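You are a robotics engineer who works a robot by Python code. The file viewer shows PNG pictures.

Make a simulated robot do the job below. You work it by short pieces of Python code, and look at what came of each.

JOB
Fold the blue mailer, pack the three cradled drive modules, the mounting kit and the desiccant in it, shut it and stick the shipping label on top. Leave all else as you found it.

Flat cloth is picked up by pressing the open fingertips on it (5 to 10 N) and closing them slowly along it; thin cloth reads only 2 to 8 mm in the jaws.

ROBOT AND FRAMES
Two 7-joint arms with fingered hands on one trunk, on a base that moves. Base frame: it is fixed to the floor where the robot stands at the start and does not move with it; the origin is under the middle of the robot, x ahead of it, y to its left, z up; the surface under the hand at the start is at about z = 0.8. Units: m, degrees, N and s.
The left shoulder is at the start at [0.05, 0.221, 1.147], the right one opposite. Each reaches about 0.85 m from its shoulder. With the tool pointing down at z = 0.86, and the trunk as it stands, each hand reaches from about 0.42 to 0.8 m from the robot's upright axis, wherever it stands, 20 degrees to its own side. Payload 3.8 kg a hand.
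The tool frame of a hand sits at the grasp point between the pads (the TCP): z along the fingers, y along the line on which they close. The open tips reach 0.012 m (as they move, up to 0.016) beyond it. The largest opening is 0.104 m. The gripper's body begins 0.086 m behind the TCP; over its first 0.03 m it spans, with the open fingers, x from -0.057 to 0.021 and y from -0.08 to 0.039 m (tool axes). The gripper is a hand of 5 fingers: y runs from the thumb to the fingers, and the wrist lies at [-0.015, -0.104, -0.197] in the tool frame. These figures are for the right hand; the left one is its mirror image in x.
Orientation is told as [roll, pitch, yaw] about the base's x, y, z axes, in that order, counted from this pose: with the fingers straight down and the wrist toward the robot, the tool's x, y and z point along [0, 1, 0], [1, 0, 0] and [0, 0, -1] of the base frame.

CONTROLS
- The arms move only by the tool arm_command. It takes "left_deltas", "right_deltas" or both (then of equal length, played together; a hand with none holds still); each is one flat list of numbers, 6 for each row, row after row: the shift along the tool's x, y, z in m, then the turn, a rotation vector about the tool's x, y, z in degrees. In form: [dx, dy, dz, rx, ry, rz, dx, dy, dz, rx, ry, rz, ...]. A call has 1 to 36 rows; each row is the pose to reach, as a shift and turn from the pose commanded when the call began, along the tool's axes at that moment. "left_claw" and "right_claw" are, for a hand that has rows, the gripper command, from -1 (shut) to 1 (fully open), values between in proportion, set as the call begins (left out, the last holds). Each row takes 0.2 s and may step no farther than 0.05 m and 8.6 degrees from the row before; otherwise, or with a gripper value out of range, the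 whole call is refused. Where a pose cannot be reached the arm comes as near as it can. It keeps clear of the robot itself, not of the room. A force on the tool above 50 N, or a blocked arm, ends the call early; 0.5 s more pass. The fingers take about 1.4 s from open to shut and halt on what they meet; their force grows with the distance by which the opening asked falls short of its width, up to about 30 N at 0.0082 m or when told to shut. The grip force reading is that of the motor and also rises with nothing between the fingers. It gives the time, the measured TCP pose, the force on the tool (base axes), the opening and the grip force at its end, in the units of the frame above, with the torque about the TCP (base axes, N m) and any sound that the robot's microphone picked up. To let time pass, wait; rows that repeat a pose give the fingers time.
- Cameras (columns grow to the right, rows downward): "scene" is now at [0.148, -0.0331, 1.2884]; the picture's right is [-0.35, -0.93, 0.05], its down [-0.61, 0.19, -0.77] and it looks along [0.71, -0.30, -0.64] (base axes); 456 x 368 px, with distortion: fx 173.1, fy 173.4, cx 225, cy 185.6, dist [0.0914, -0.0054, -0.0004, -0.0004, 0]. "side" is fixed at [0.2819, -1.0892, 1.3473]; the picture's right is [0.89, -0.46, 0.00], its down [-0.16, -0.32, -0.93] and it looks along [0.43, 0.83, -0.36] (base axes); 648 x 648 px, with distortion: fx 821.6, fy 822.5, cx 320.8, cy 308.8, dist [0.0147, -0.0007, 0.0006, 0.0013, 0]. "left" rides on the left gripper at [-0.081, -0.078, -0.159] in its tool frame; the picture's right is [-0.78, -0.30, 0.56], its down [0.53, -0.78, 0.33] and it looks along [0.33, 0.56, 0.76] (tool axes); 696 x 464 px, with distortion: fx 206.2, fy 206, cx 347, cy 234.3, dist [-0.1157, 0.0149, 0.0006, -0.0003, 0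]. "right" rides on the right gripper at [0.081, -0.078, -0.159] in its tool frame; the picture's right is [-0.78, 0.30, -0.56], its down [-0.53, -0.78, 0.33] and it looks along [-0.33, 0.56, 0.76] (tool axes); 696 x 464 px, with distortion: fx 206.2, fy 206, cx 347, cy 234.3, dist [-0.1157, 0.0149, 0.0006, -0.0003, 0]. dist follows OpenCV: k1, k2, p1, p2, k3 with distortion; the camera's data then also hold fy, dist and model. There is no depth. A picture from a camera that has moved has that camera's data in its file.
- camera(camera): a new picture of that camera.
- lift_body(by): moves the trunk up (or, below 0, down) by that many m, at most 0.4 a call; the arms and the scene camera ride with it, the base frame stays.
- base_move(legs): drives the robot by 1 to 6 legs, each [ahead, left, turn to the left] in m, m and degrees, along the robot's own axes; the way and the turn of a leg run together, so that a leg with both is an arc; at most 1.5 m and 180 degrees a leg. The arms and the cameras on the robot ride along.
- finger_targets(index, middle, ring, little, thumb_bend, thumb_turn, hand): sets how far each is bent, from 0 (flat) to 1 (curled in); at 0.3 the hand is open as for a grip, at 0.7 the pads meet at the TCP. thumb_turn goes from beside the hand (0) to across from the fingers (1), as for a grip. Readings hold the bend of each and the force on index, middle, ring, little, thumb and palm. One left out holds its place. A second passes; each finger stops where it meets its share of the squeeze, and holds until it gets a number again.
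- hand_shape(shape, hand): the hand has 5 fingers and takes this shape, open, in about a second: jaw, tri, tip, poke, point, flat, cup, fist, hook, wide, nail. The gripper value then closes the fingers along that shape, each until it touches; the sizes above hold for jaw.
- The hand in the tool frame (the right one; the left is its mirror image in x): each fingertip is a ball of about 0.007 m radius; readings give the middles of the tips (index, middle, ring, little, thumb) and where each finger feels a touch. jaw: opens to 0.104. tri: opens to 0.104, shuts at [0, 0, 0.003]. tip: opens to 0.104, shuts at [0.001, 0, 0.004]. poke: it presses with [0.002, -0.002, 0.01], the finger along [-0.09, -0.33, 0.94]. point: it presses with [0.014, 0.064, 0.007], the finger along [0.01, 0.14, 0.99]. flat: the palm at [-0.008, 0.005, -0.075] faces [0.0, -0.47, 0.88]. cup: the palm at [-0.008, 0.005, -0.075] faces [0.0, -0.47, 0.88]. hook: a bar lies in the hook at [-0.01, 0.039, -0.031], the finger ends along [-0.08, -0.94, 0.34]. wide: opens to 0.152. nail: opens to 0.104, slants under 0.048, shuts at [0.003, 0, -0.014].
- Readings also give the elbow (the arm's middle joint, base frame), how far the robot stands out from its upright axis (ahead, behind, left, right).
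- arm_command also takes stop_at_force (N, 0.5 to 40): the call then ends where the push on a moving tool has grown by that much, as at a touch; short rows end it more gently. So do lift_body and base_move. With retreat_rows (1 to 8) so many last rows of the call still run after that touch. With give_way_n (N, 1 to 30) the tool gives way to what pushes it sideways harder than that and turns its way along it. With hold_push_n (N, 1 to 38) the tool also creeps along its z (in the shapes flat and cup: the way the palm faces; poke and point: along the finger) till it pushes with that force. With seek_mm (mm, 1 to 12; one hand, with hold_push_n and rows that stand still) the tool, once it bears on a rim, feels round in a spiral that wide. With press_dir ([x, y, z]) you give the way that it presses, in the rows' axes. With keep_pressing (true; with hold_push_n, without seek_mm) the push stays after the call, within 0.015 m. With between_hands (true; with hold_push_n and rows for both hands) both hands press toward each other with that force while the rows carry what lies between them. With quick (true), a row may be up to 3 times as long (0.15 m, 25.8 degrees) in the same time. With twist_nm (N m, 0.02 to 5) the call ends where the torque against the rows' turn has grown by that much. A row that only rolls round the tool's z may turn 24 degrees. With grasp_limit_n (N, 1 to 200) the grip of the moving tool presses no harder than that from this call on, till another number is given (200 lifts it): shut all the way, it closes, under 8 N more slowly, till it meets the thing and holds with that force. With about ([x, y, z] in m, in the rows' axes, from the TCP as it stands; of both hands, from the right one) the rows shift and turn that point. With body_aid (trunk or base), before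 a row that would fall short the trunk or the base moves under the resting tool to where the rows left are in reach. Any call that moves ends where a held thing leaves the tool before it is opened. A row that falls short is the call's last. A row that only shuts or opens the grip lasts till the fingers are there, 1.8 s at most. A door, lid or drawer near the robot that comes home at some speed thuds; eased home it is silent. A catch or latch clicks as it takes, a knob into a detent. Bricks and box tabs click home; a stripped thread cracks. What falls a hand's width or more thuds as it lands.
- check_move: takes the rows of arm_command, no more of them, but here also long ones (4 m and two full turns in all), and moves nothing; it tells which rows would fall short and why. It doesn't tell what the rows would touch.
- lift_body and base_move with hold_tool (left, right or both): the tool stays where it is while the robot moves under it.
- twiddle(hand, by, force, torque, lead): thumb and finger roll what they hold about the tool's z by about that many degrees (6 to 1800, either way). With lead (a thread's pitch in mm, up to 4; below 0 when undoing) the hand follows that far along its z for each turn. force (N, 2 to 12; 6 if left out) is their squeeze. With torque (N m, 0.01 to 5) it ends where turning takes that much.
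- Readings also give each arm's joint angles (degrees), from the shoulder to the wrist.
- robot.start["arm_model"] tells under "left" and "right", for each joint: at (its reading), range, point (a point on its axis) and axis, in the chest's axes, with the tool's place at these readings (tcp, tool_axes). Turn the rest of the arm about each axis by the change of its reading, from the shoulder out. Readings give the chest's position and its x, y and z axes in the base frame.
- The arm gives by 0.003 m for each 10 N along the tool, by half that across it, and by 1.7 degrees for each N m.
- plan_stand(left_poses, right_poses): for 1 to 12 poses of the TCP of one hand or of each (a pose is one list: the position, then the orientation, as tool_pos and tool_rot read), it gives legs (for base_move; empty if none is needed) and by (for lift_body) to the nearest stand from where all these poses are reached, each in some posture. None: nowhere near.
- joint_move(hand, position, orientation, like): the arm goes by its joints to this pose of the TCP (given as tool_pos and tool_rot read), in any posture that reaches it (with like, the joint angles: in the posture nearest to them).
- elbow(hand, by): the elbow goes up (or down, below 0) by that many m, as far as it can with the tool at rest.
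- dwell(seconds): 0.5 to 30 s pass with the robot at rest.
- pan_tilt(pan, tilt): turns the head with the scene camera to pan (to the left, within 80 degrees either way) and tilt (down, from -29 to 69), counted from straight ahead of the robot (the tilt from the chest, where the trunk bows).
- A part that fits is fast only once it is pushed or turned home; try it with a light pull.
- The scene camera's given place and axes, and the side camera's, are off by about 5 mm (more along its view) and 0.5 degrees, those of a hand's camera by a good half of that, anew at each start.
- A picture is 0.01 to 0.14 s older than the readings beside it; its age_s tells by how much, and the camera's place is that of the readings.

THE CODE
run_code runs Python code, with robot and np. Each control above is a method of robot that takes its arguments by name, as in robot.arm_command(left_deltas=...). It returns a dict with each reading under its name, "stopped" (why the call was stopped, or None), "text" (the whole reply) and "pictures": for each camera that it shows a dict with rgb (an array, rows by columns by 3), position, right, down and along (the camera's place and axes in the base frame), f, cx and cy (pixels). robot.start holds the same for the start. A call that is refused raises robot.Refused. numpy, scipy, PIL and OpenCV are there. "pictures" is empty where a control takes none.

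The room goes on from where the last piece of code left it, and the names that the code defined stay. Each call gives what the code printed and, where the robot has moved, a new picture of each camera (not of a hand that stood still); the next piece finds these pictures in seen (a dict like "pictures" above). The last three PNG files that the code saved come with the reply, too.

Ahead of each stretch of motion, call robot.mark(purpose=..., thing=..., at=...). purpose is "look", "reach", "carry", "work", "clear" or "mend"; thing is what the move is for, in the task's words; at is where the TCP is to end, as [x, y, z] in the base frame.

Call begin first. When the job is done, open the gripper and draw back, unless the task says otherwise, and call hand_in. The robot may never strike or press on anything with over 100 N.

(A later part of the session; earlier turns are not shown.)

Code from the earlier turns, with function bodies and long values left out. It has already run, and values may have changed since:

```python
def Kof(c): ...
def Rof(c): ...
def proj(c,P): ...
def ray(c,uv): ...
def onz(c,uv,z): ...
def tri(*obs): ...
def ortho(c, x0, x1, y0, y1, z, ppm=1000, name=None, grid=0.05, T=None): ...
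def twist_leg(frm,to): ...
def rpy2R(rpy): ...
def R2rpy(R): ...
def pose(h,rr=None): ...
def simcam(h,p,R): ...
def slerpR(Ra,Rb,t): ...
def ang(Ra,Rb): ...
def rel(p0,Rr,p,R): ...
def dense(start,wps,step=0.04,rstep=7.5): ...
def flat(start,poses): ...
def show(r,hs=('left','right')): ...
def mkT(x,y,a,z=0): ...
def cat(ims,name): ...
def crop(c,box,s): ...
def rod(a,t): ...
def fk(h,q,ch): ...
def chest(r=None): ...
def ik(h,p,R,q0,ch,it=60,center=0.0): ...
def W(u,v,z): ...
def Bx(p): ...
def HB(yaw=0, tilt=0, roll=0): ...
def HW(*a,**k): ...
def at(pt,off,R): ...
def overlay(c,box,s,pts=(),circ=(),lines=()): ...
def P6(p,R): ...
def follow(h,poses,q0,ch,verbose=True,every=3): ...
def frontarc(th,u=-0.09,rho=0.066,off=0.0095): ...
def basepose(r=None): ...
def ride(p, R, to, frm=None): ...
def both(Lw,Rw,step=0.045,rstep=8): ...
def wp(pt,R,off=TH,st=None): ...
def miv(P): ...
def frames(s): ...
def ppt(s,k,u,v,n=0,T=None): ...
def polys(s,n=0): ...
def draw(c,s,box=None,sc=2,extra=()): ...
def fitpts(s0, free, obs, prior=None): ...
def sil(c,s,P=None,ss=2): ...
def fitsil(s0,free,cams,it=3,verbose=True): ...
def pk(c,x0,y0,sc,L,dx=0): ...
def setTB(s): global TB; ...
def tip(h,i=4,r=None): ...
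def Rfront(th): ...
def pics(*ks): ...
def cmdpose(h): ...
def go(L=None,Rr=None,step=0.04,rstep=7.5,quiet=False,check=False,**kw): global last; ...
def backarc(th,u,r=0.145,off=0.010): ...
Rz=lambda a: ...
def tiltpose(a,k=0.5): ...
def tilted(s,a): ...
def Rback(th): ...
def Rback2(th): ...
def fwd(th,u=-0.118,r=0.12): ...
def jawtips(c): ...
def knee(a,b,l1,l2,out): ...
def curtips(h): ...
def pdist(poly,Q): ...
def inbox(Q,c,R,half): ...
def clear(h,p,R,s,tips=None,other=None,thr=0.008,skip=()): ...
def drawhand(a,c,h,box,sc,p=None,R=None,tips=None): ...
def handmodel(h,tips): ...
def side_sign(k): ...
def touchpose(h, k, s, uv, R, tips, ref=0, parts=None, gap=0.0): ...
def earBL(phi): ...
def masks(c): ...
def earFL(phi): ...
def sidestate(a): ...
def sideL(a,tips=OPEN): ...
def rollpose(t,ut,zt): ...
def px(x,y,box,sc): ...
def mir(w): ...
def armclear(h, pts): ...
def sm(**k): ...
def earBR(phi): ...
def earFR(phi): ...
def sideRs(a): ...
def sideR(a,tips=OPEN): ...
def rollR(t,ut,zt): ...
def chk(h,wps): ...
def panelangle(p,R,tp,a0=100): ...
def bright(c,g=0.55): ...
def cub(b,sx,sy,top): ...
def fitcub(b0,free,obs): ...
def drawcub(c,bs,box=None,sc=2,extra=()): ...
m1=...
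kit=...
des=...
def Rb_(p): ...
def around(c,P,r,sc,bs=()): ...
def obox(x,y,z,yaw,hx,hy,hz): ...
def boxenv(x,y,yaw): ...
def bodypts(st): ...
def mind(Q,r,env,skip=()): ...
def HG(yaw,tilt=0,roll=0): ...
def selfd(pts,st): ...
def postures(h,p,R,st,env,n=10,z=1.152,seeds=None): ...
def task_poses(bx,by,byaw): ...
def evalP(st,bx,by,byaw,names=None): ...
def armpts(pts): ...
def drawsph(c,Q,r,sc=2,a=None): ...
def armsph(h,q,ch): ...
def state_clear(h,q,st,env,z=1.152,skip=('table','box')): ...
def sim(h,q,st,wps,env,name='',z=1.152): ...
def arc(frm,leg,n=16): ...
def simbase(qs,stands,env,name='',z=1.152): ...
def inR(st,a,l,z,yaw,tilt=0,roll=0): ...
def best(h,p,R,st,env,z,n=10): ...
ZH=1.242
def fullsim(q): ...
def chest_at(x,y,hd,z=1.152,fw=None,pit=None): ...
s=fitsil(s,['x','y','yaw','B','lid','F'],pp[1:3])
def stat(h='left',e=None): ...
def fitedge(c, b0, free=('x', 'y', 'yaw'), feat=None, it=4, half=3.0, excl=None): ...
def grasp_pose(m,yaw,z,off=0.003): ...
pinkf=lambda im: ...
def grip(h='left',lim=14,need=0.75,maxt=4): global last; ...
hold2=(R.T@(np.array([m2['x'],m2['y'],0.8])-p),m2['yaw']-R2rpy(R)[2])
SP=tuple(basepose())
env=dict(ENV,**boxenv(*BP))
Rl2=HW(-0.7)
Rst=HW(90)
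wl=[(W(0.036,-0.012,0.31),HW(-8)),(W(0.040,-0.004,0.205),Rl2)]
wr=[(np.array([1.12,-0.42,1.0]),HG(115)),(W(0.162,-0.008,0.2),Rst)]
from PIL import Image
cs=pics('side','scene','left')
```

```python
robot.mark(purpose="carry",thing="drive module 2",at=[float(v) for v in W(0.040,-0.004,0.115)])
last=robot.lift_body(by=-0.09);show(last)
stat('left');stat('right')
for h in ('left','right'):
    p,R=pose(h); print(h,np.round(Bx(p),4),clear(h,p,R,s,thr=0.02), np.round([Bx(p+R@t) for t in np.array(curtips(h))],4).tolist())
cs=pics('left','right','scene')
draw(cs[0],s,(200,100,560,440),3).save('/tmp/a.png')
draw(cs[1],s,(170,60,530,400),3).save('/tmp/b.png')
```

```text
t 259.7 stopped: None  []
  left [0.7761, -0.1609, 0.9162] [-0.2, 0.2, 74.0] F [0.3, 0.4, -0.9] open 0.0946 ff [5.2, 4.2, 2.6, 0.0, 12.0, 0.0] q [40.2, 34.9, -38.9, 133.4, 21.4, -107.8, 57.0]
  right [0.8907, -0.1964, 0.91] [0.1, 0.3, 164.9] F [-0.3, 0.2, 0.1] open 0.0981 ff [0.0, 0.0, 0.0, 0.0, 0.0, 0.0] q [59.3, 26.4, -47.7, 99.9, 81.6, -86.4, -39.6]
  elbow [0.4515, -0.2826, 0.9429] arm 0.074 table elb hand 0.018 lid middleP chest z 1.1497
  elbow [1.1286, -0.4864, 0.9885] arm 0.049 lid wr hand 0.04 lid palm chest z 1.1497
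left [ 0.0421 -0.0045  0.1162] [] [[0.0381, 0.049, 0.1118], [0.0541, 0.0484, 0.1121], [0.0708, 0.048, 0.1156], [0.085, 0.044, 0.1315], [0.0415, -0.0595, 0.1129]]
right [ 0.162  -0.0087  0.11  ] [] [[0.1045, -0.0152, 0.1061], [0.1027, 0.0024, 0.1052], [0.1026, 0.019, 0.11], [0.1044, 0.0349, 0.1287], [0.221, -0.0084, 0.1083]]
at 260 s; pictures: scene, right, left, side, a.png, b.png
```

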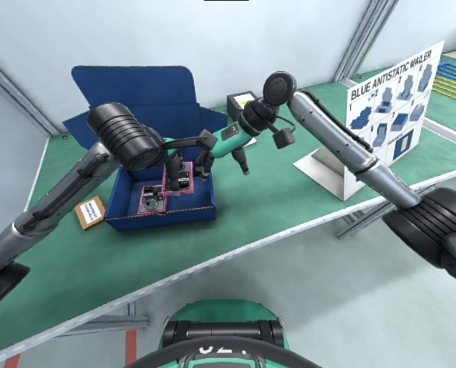

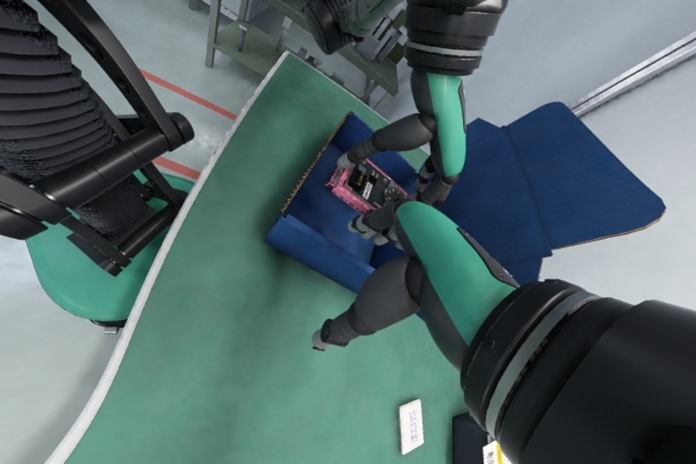

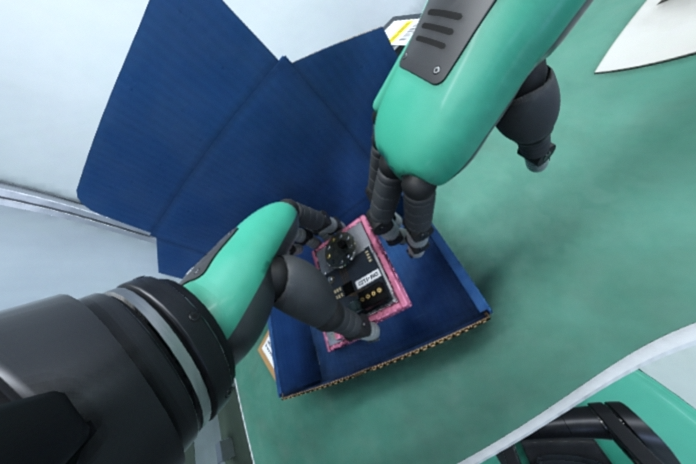

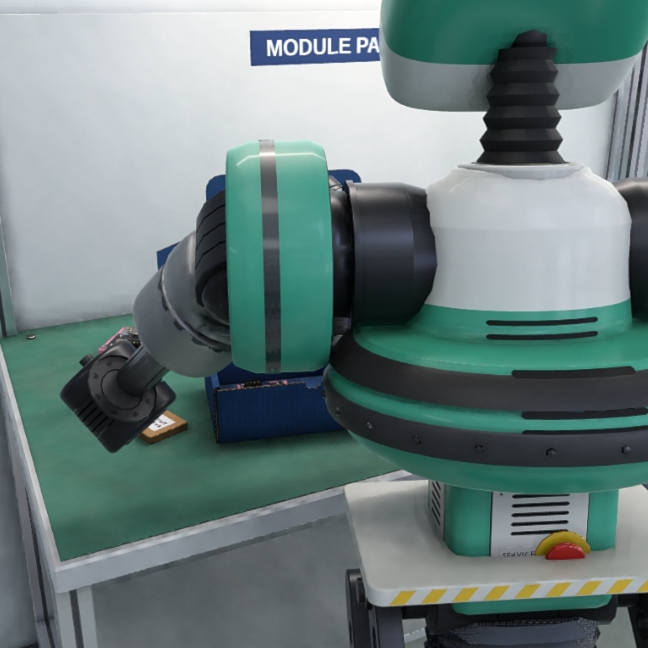

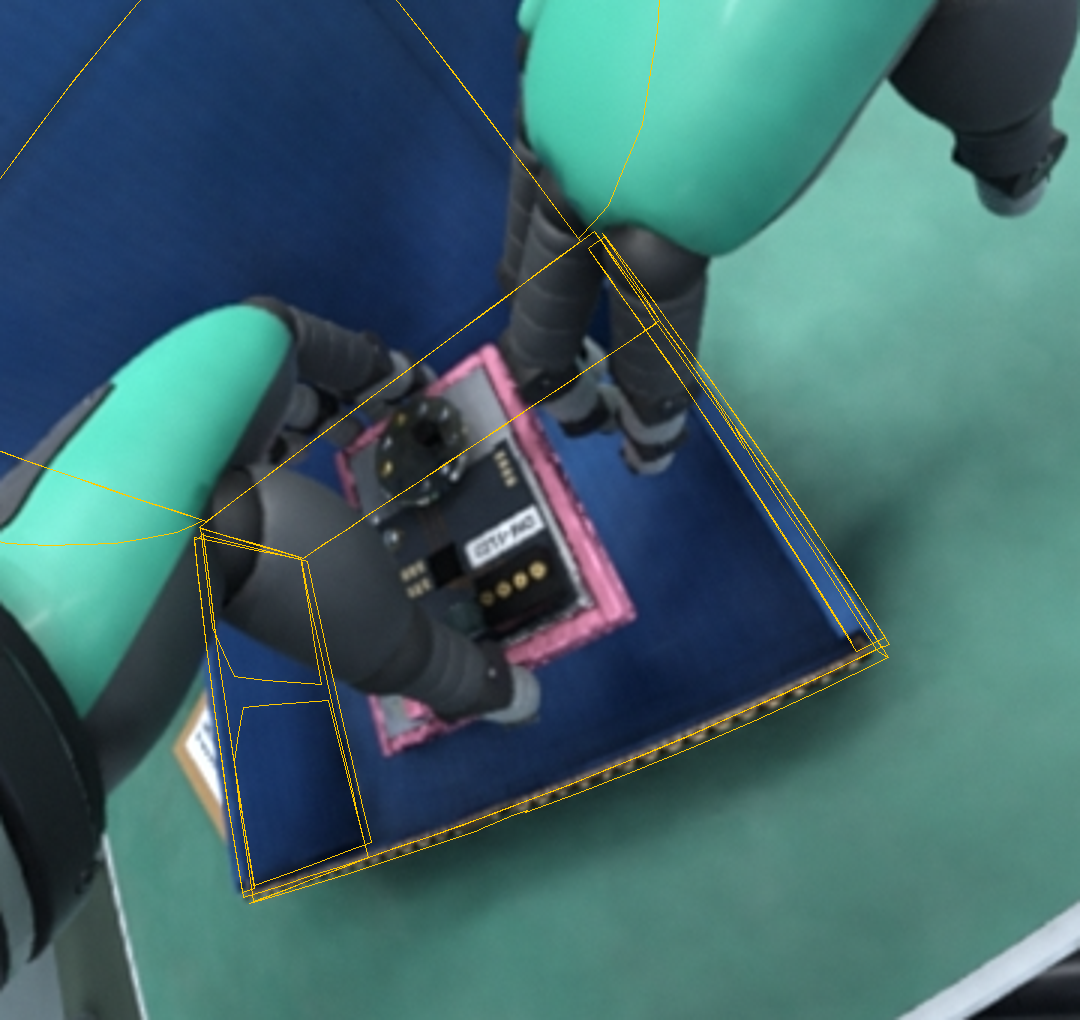

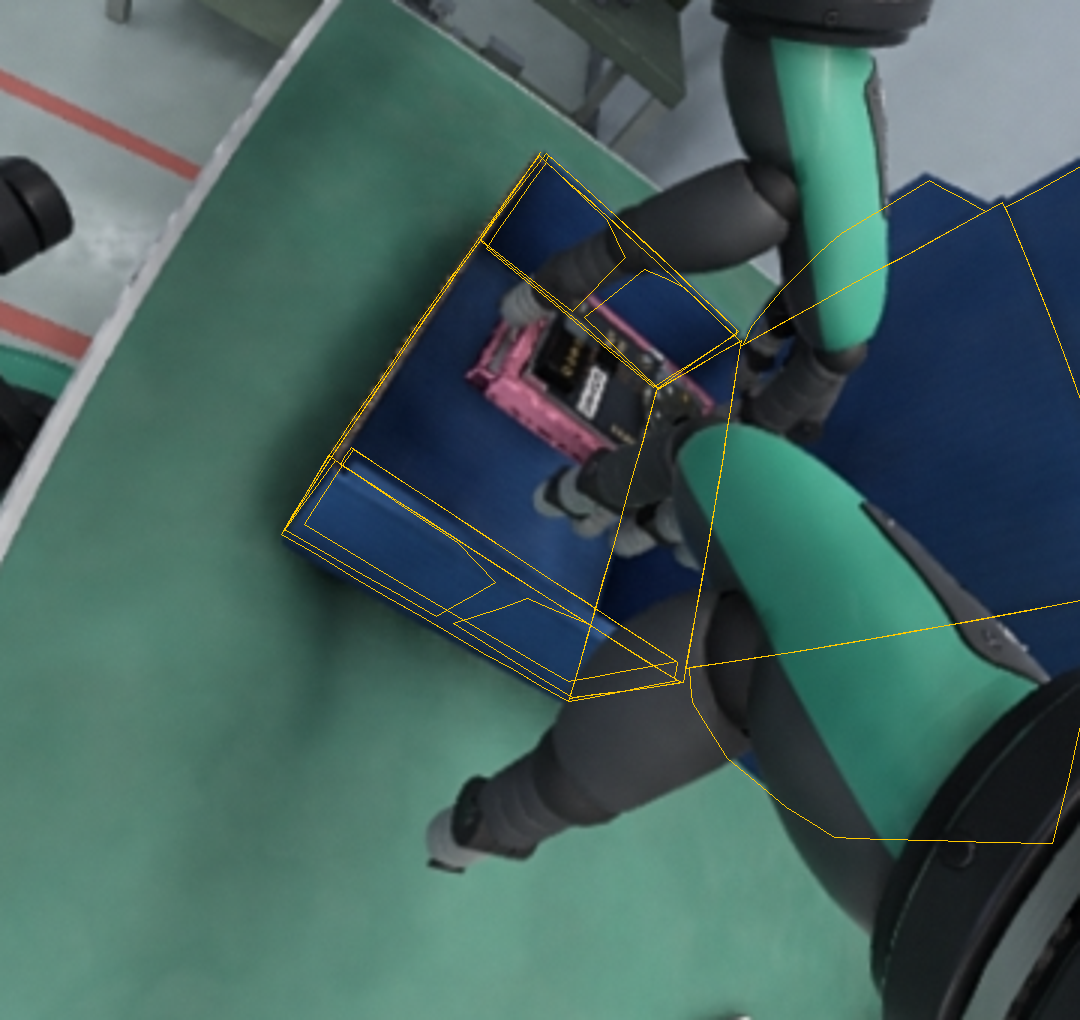

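```python
ql=np.array(last['left_joint angles'],float);qr=np.array(last['right_joint angles'],float)
q1=sim('left',ql,SP,[(W(0.040,0.002,0.018),Rl2)],env,'down')
q2=sim('left',q1,SP,[(W(0.0,0.002,0.018),Rl2)],env,'slide')
q3=sim('right',qr,SP,[(W(0.168,-0.008,0.062),Rst)],env,'right')
print(list(env.keys()) if hasattr(env,'keys') else type(env))
```

```text
down [29, 37, -43, 126, 11, -91, 58] elb [ 0.43 -0.32  0.92] err 0.0 dq 3 jm 10 (0.045, 'box', 'wr') (0.013, 'lid', 'middleP')
slide [25, 44, -38, 129, 15, -87, 57] elb [ 0.39 -0.33  0.94] err 0.0 dq 4 jm 15 (0.045, 'box', 'wr') (0.022, 'lid', 'middleP')
right [54, 28, -49, 98, 79, -82, -45] elb [ 1.13 -0.5   0.97] err 0.0 dq 2 jm 30 (0.048, 'lid', 'wr') (0.039, 'lid', 'palm')
['table', 'card', 'disp', 'wall', 'legL', 'prop00', 'prop01', 'prop02', 'prop10', 'prop11', 'prop12', 'lid', 'tuck', 'box']
at 260 s; pictures: none, as the robot has not moved
```

```python
robot.mark(purpose="carry",thing="drive module 2",at=[float(v) for v in W(0.036,0.002,0.024)])
go(L=[(W(0.038,-0.001,0.07),Rl2),(W(0.036,0.001,0.040),Rl2),(W(0.036,0.002,0.024),Rl2)],Rr=[(W(0.165,-0.008,0.085),Rst),(W(0.166,-0.008,0.064),Rst),(W(0.169,-0.008,0.062),Rst)],step=0.03)
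stat('left');stat('right')
for h in ('left','right'):
    p,R=pose(h); print(h,np.round(Bx(p),4),clear(h,p,R,s,thr=0.012))
cs=pics('left','right','scene')
draw(cs[0],s,(200,100,560,440),3).save('/tmp/a.png')
draw(cs[1],s,(170,60,530,400),3).save('/tmp/b.png')
```

```text
t 261.7 stopped: None  []
  left [0.7703, -0.153, 0.8226] [0.4, -0.3, 74.0] F [0.2, 0.6, -1.4] open 0.0953 ff [5.1, 4.3, 2.6, 0.1, 12.1, 0.0] q [29.8, 39.2, -43.6, 128.2, 12.3, -92.2, 59.1]
  right [0.8976, -0.1973, 0.8628] [0.2, -0.5, 164.8] F [-1.5, 1.1, 2.3] open 0.0986 ff [2.8, 0.1, 0.0, 0.0, 0.0, 0.0] q [54.4, 27.8, -48.9, 98.4, 79.6, -82.0, -44.6]
  elbow [0.4205, -0.3178, 0.9303] arm 0.05 box wr hand 0.024 lid ringP chest z 1.1495
  elbow [1.1272, -0.5029, 0.9733] arm 0.05 lid wr hand 0.039 lid palm chest z 1.1495
left [0.0344 0.0016 0.0226] [('base', 'middle', 7), ('table', 'middle', 10)]
right [ 0.1689 -0.0078  0.0628] [('eFR', 'index', 5), ('eBR', 'little', 6), ('sR', 'index', 6), ('pR', 'index', -1), ('iR', 'index', -2)]
at 262 s; pictures: scene, right, left, side, a.png, b.png
```

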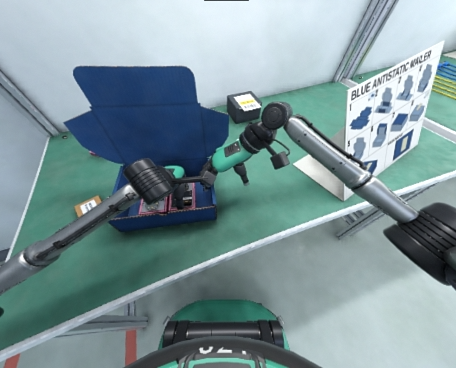

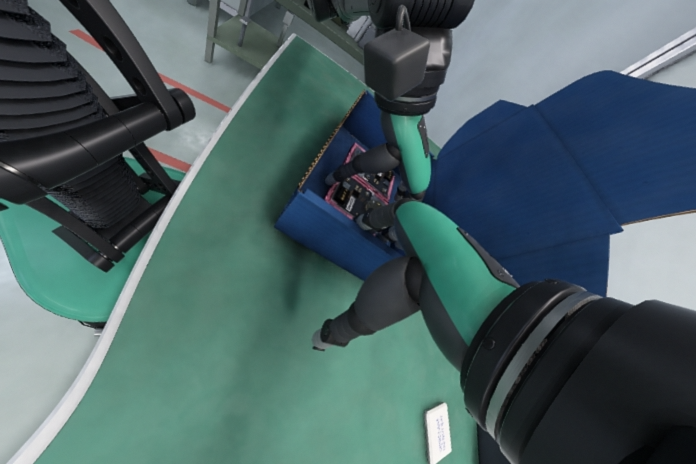

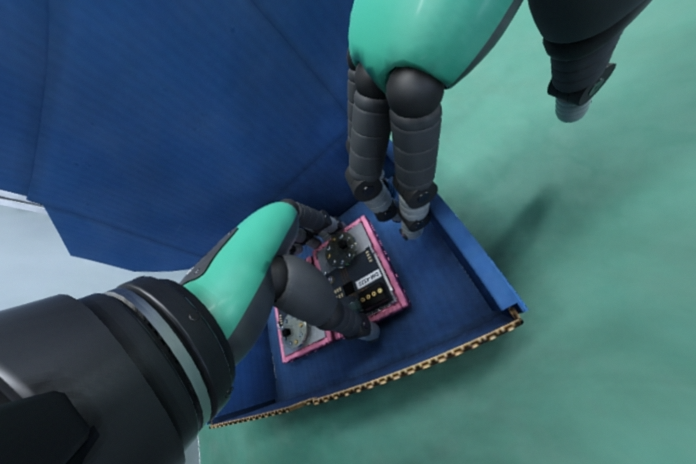

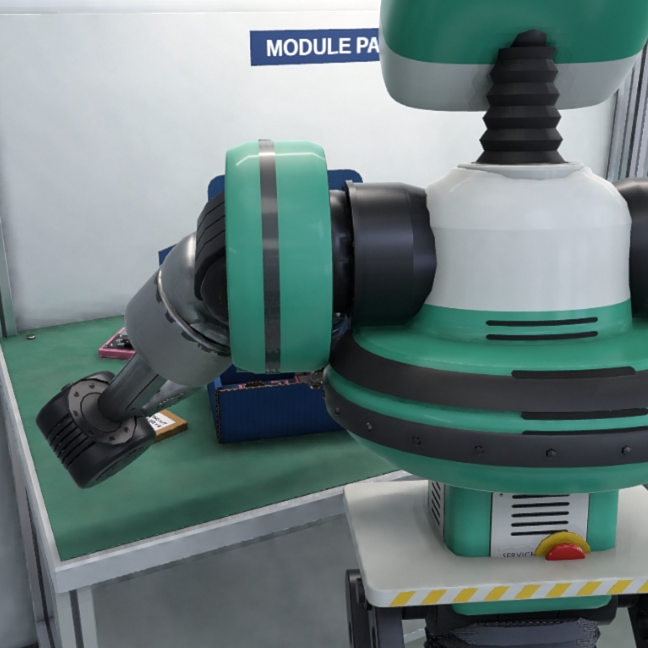

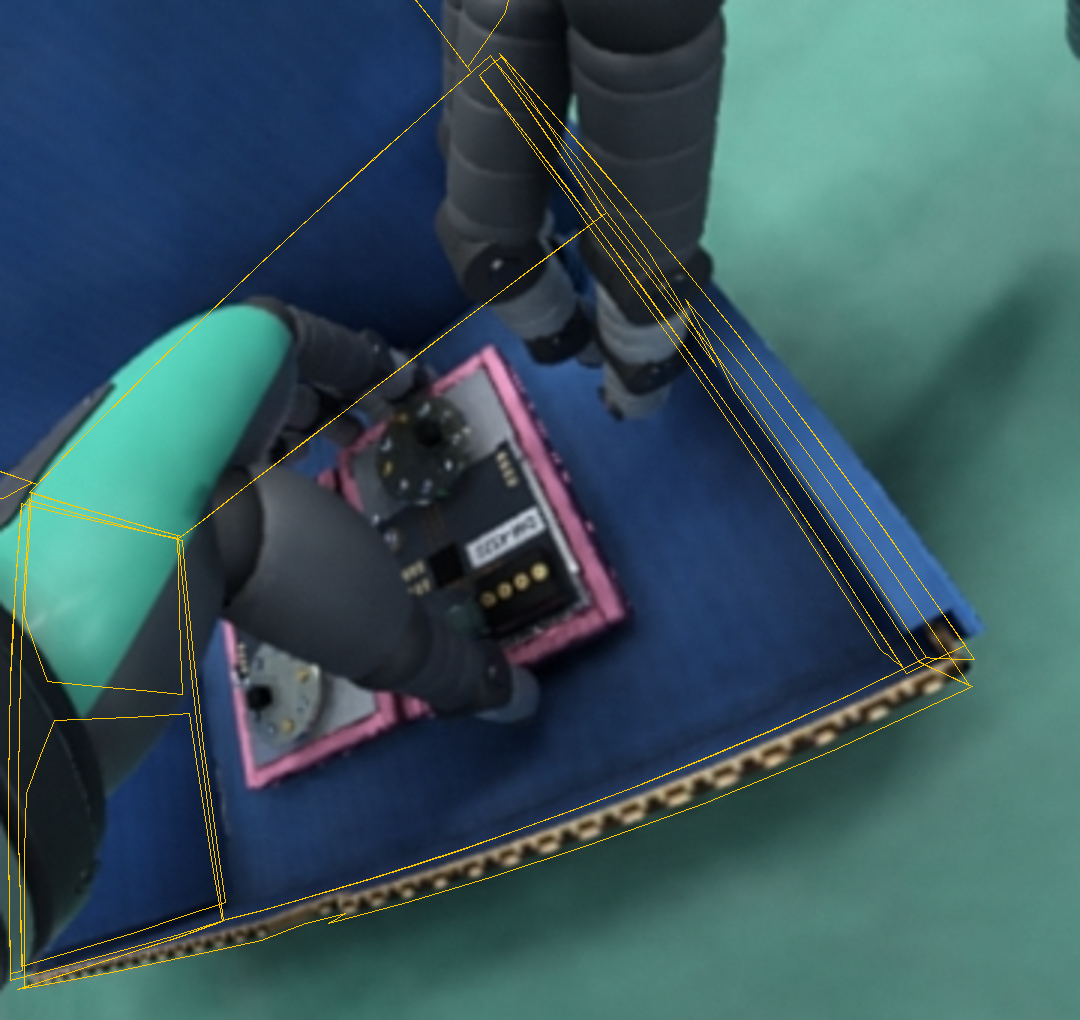

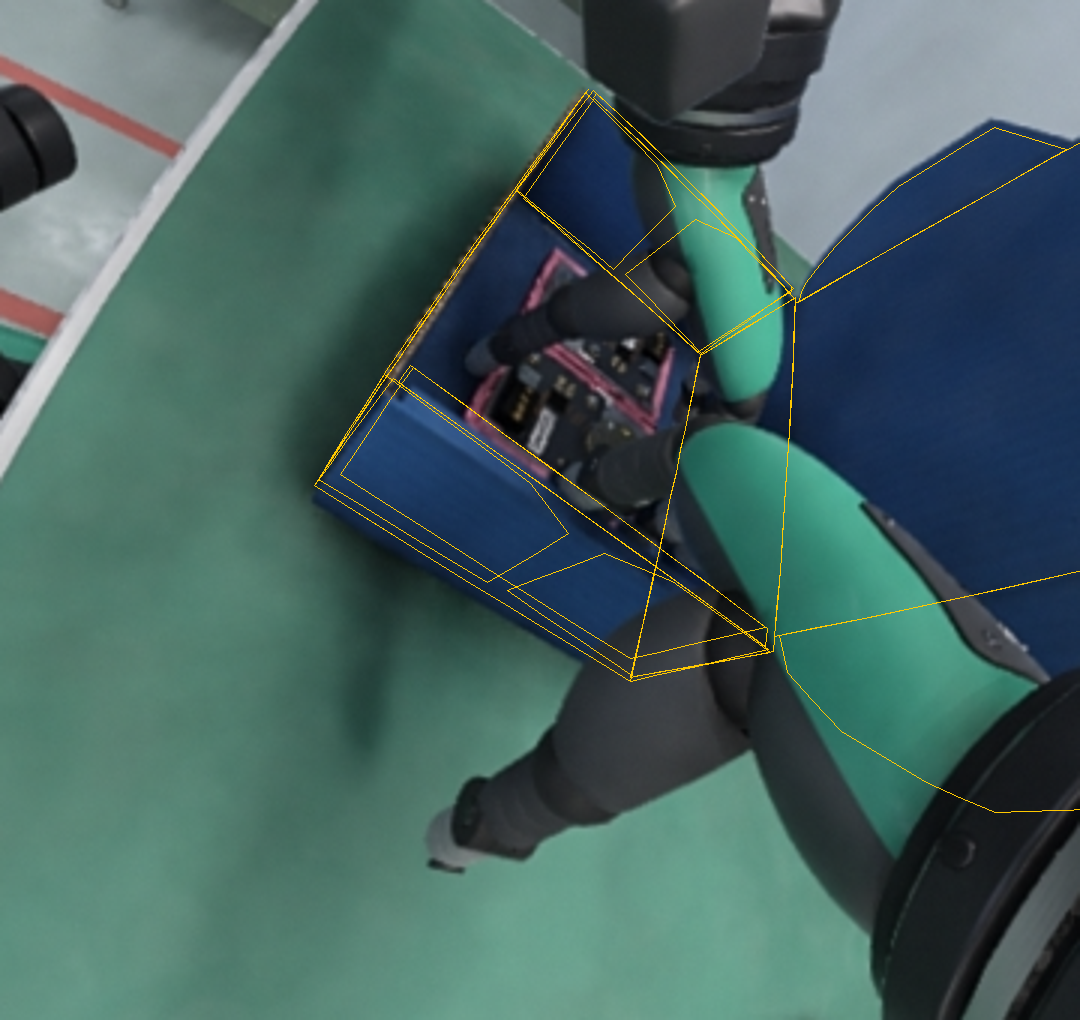

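```python
c=cs[0]
a=np.clip((c['rgb'].astype(float)/255)**0.55*255,0,255).astype(np.uint8)
c2=dict(c);c2['rgb']=a
crop(c2,(230,260,400,420),6).save('/tmp/a.png')
crop(c2,(380,180,550,360),6).save('/tmp/b.png')
```

```text
at 262 s; pictures: a.png, b.png
```

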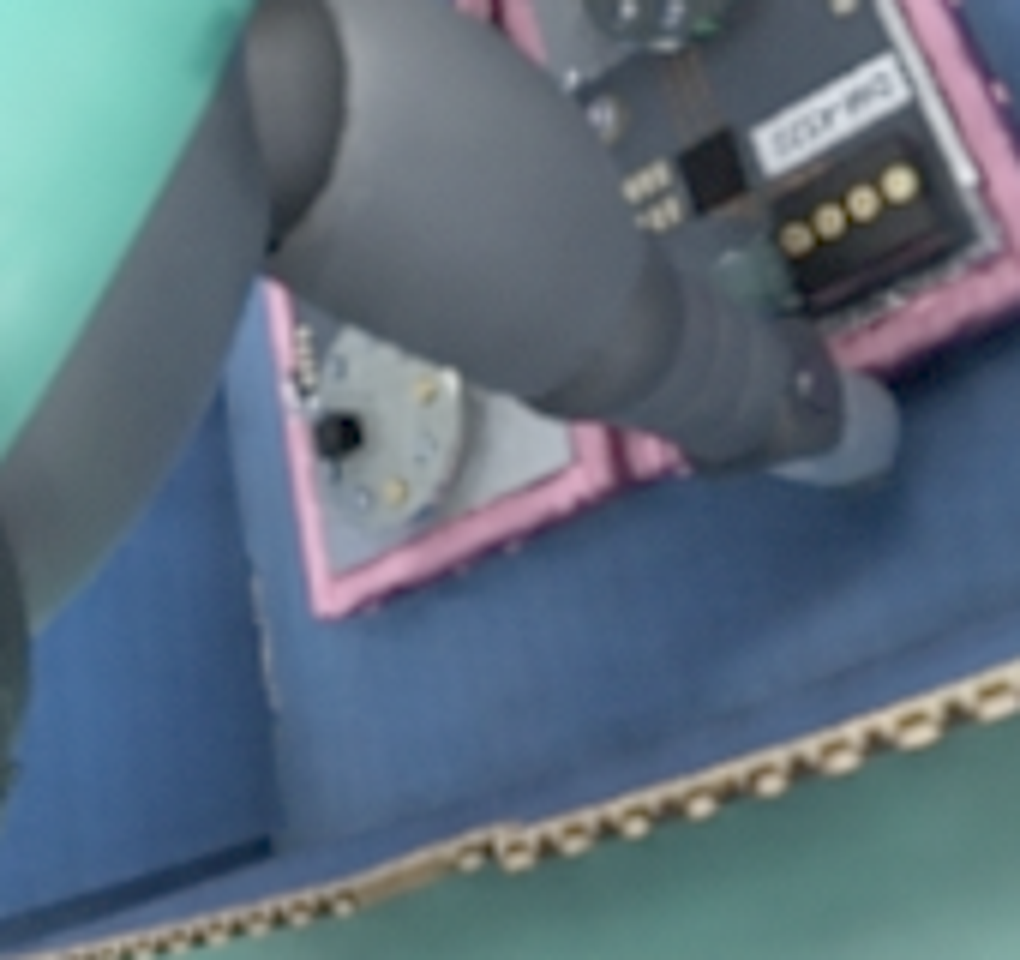

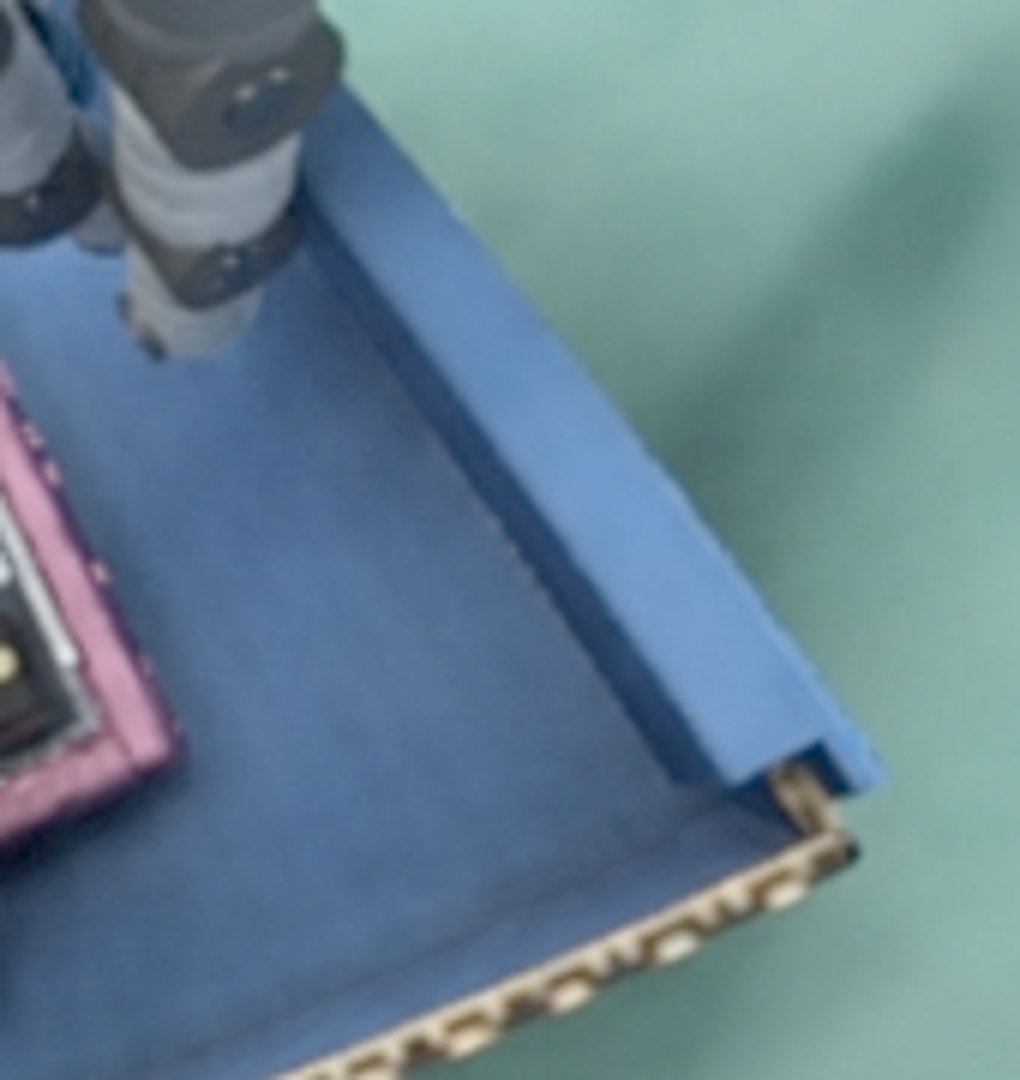

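```python
def B1(x,y,z,o=(230,260),sc=6,c=cs[0]): return np.round(Bx(onz(c,px(x,y,o,sc),0.8+z)),4)
print('left wall foot',B1(226,385,0.003),B1(252,580,0.003),B1(276,700,0.003),B1(275,850,0.003))
print('m3 FL top',B1(312,605,0.017),'FL bottom',B1(320,620,0.003),'left edge top',B1(262,285,0.017),'FR top',B1(608,462,0.017),'FR bottom',B1(612,490,0.003))
o=(380,180)
print('right wall foot',B1(400,375,0.003,o),B1(520,560,0.003,o),B1(668,778,0.003,o))
print('right wall top inner',B1(305,180,0.083,o),B1(730,783,0.083,o),'outer',B1(345,82,0.083,o),B1(885,780,0.083,o))
print('m2 FR top',B1(172,750,0.0233,o),'FR bottom',B1(185,760,0.0093,o))
print('front wall top outer',B1(858,858,0.083,o),B1(340,1078,0.083,o),B1(100,958,0.083))
```

```text
left wall foot [-0.1169  0.0113  0.003 ] [-0.1163 -0.0299  0.003 ] [-0.1141 -0.0534  0.003 ] [-0.1213 -0.079   0.003 ]
m3 FL top [-0.0821 -0.0424  0.017 ] FL bottom [-0.0975 -0.0426  0.003 ] left edge top [-0.0835  0.0195  0.017 ] FR top [-0.0094 -0.0413  0.017 ] FR bottom [-0.0208 -0.0426  0.003 ]
right wall foot [ 0.1206 -0.0126  0.003 ] [ 0.1199 -0.0426  0.003 ] [ 0.1204 -0.0734  0.003 ]
right wall top inner [ 0.1215 -0.0229  0.083 ] [ 0.1216 -0.0774  0.083 ] outer [ 0.1291 -0.0171  0.083 ] [ 0.1295 -0.0813  0.083 ]
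m2 FR top [ 0.0723 -0.0471  0.0233] FR bottom [ 0.0694 -0.0463  0.0093]
front wall top outer [ 0.1255 -0.0845  0.083 ] [ 0.0898 -0.0839  0.083 ] [-0.05   -0.0849  0.083 ]
at 262 s; pictures: none, as the robot has not moved
```

```python
robot.mark(purpose="carry",thing="drive module 2",at=[float(v) for v in W(0.0005,0.004,0.0195)])
go(L=[(W(0.029,0.004,0.0202),Rl2),(W(0.0005,0.004,0.0195),Rl2)],step=0.007)
stat('left')
for h in ('left','right'):
    p,R=pose(h); print(h,np.round(Bx(p),4),clear(h,p,R,s,thr=0.012))
print(last['right_contact_force'],last['right_finger forces'])
cs=pics('left','right','scene')
crop(bright(cs[0]),(230,260,400,420),6).save('/tmp/a.png')
draw(bright(cs[1]),s,(250,80,470,300),4.5).save('/tmp/b.png')
```

```text
t 263.4 stopped: None  []
  left [0.7393, -0.1408, 0.82] [-0.1, 0.2, 74.1] F [0.1, -0.3, -1.1] open 0.0952 ff [5.1, 4.1, 2.7, 0.0, 12.0, 0.0] q [26.0, 45.3, -38.7, 129.6, 16.6, -87.6, 58.1]
  elbow [0.3884, -0.3255, 0.9441] arm 0.047 box wr hand 0.022 lid middleP chest z 1.1495
left [0.0013 0.0052 0.02  ] [('base', 'middle', 4), ('B', 'middleP', 12), ('table', 'middle', 7)]
right [ 0.1677 -0.0085  0.0619] [('eFR', 'index', 8), ('eBR', 'little', 7), ('sR', 'little', 8), ('pR', 'little', 0), ('iR', 'little', 0)]
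[0.0, -0.5, -0.5] [0.1, 0.1, 0.0, 0.0, 0.0, 0.0]
at 263 s; pictures: scene, left, side, a.png, b.png
```

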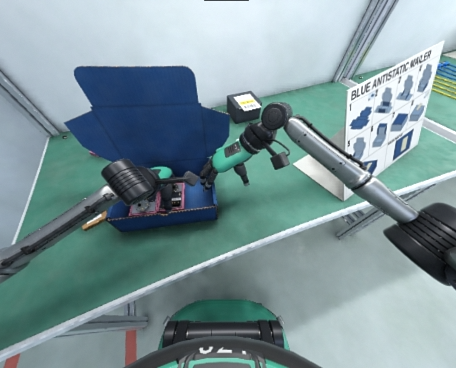

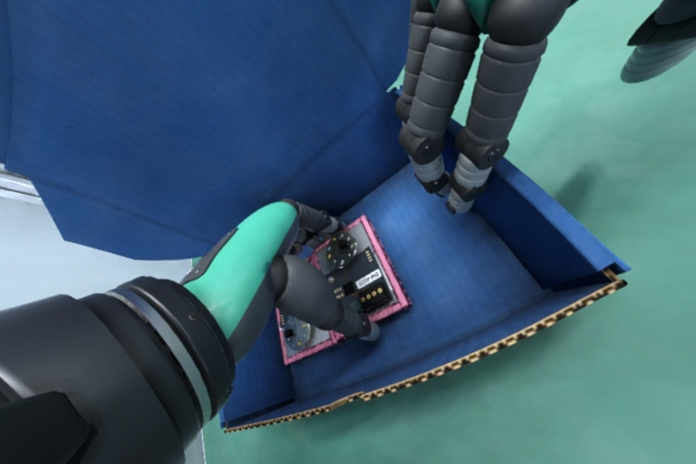

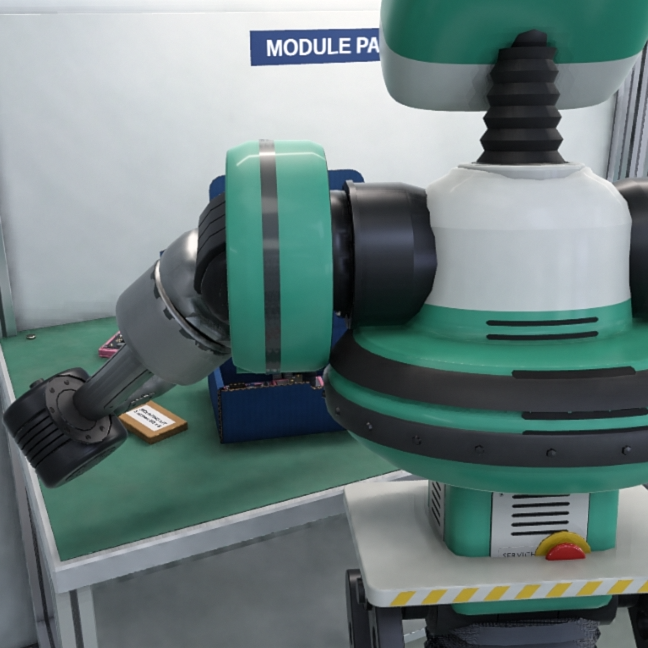

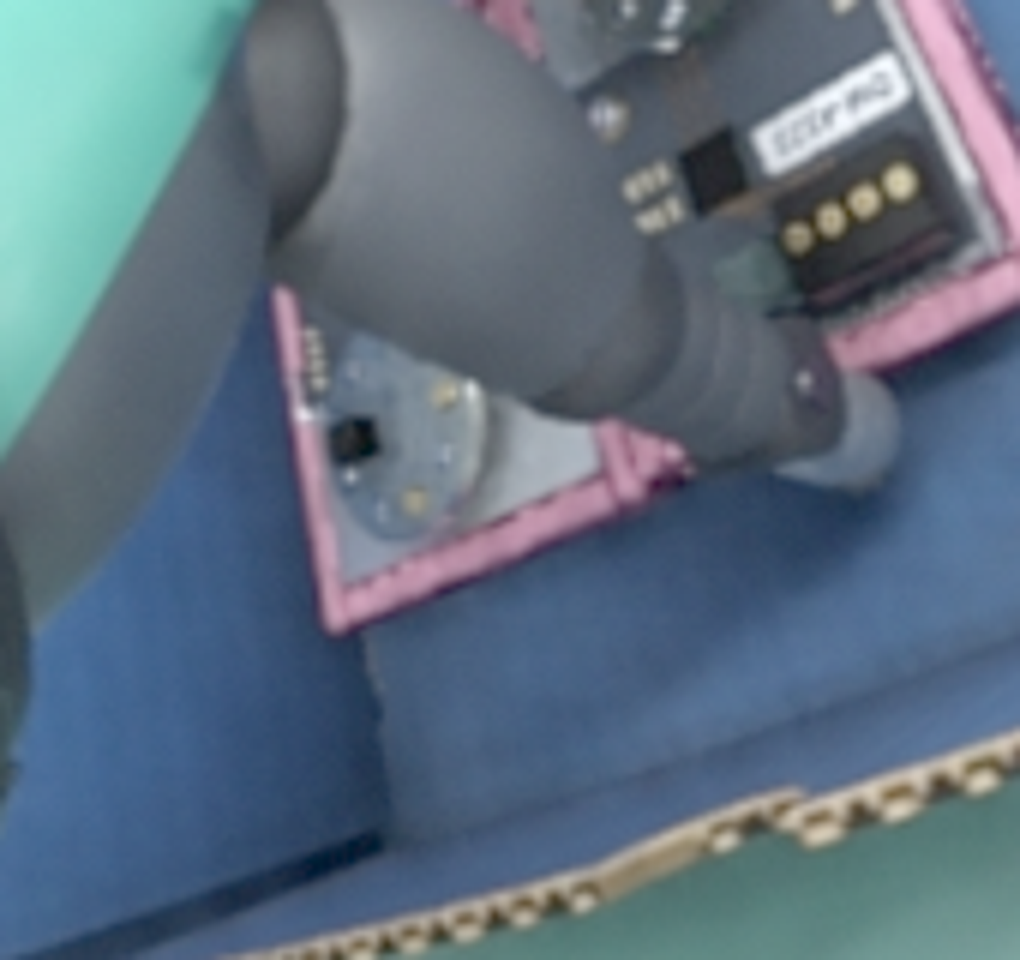

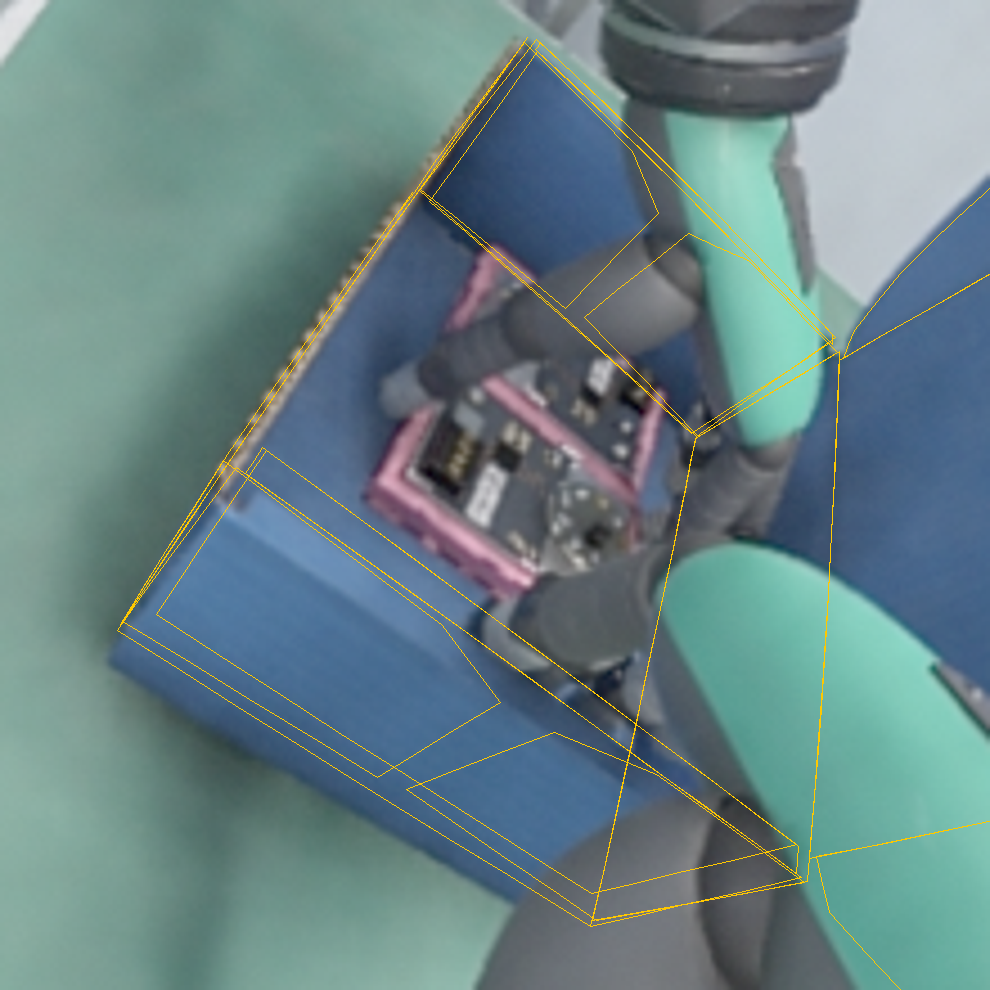

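```python
def B1(x,y,z,o=(230,260),sc=6,c=None): return np.round(Bx(onz(c or cs[0],px(x,y,o,sc),0.8+z)),4)
print('left wall foot',B1(368,640,0.003),B1(382,715,0.003),B1(388,800,0.003),B1(384,850,0.003))
print('m3 FL top',B1(325,618,0.017),'FL bottom',B1(335,637,0.003),'left edge top',B1(275,290,0.017),'FR top',B1(640,480,0.017))
o=(250,80)
print('R cam: outer foot front',B1(108,660,0.0,o,4.5,cs[1]),B1(515,903,0.0,o,4.5,cs[1]),'top outer',B1(222,520,0.083,o,4.5,cs[1]),B1(440,665,0.083,o,4.5,cs[1]))
print('R cam: left foot',B1(432,212,0.003,o,4.5,cs[1]),B1(478,252,0.003,o,4.5,cs[1]),'m3 FL top',B1(495,246,0.017,o,4.5,cs[1]),'m2 FR bottom',B1(367,500,0.0067,o,4.5,cs[1]))
crop(bright(cs[0]),(440,150,660,340),5).save('/tmp/a.png')
crop(bright(cs[1]),(320,90,410,180),11).save('/tmp/b.png')
sd=pics('side')[0]
draw(sd,s,(180,310,360,460),6).save('/tmp/c.png')
```

```text
left wall foot [-0.114  -0.0472  0.003 ] [-0.114 -0.06   0.003] [-0.1167 -0.0736  0.003 ] [-0.1201 -0.0811  0.003 ]
m3 FL top [-0.1081 -0.0432  0.017 ] FL bottom [-0.1226 -0.0444  0.003 ] left edge top [-0.1078  0.0175  0.017 ] FR top [-0.0353 -0.0435  0.017 ]
R cam: outer foot front [ 0.1348 -0.0818  0.    ] [0.1329 0.0551 0.    ] top outer [ 0.1415 -0.0811  0.083 ] [ 0.1401 -0.031   0.083 ]
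R cam: left foot [-0.1181 -0.0747  0.003 ] [-0.1178 -0.0496  0.003 ] m3 FL top [-0.1062 -0.0473  0.017 ] m2 FR bottom [ 0.0423 -0.0427  0.0067]
at 263 s; pictures: a.png, b.png, c.png
```

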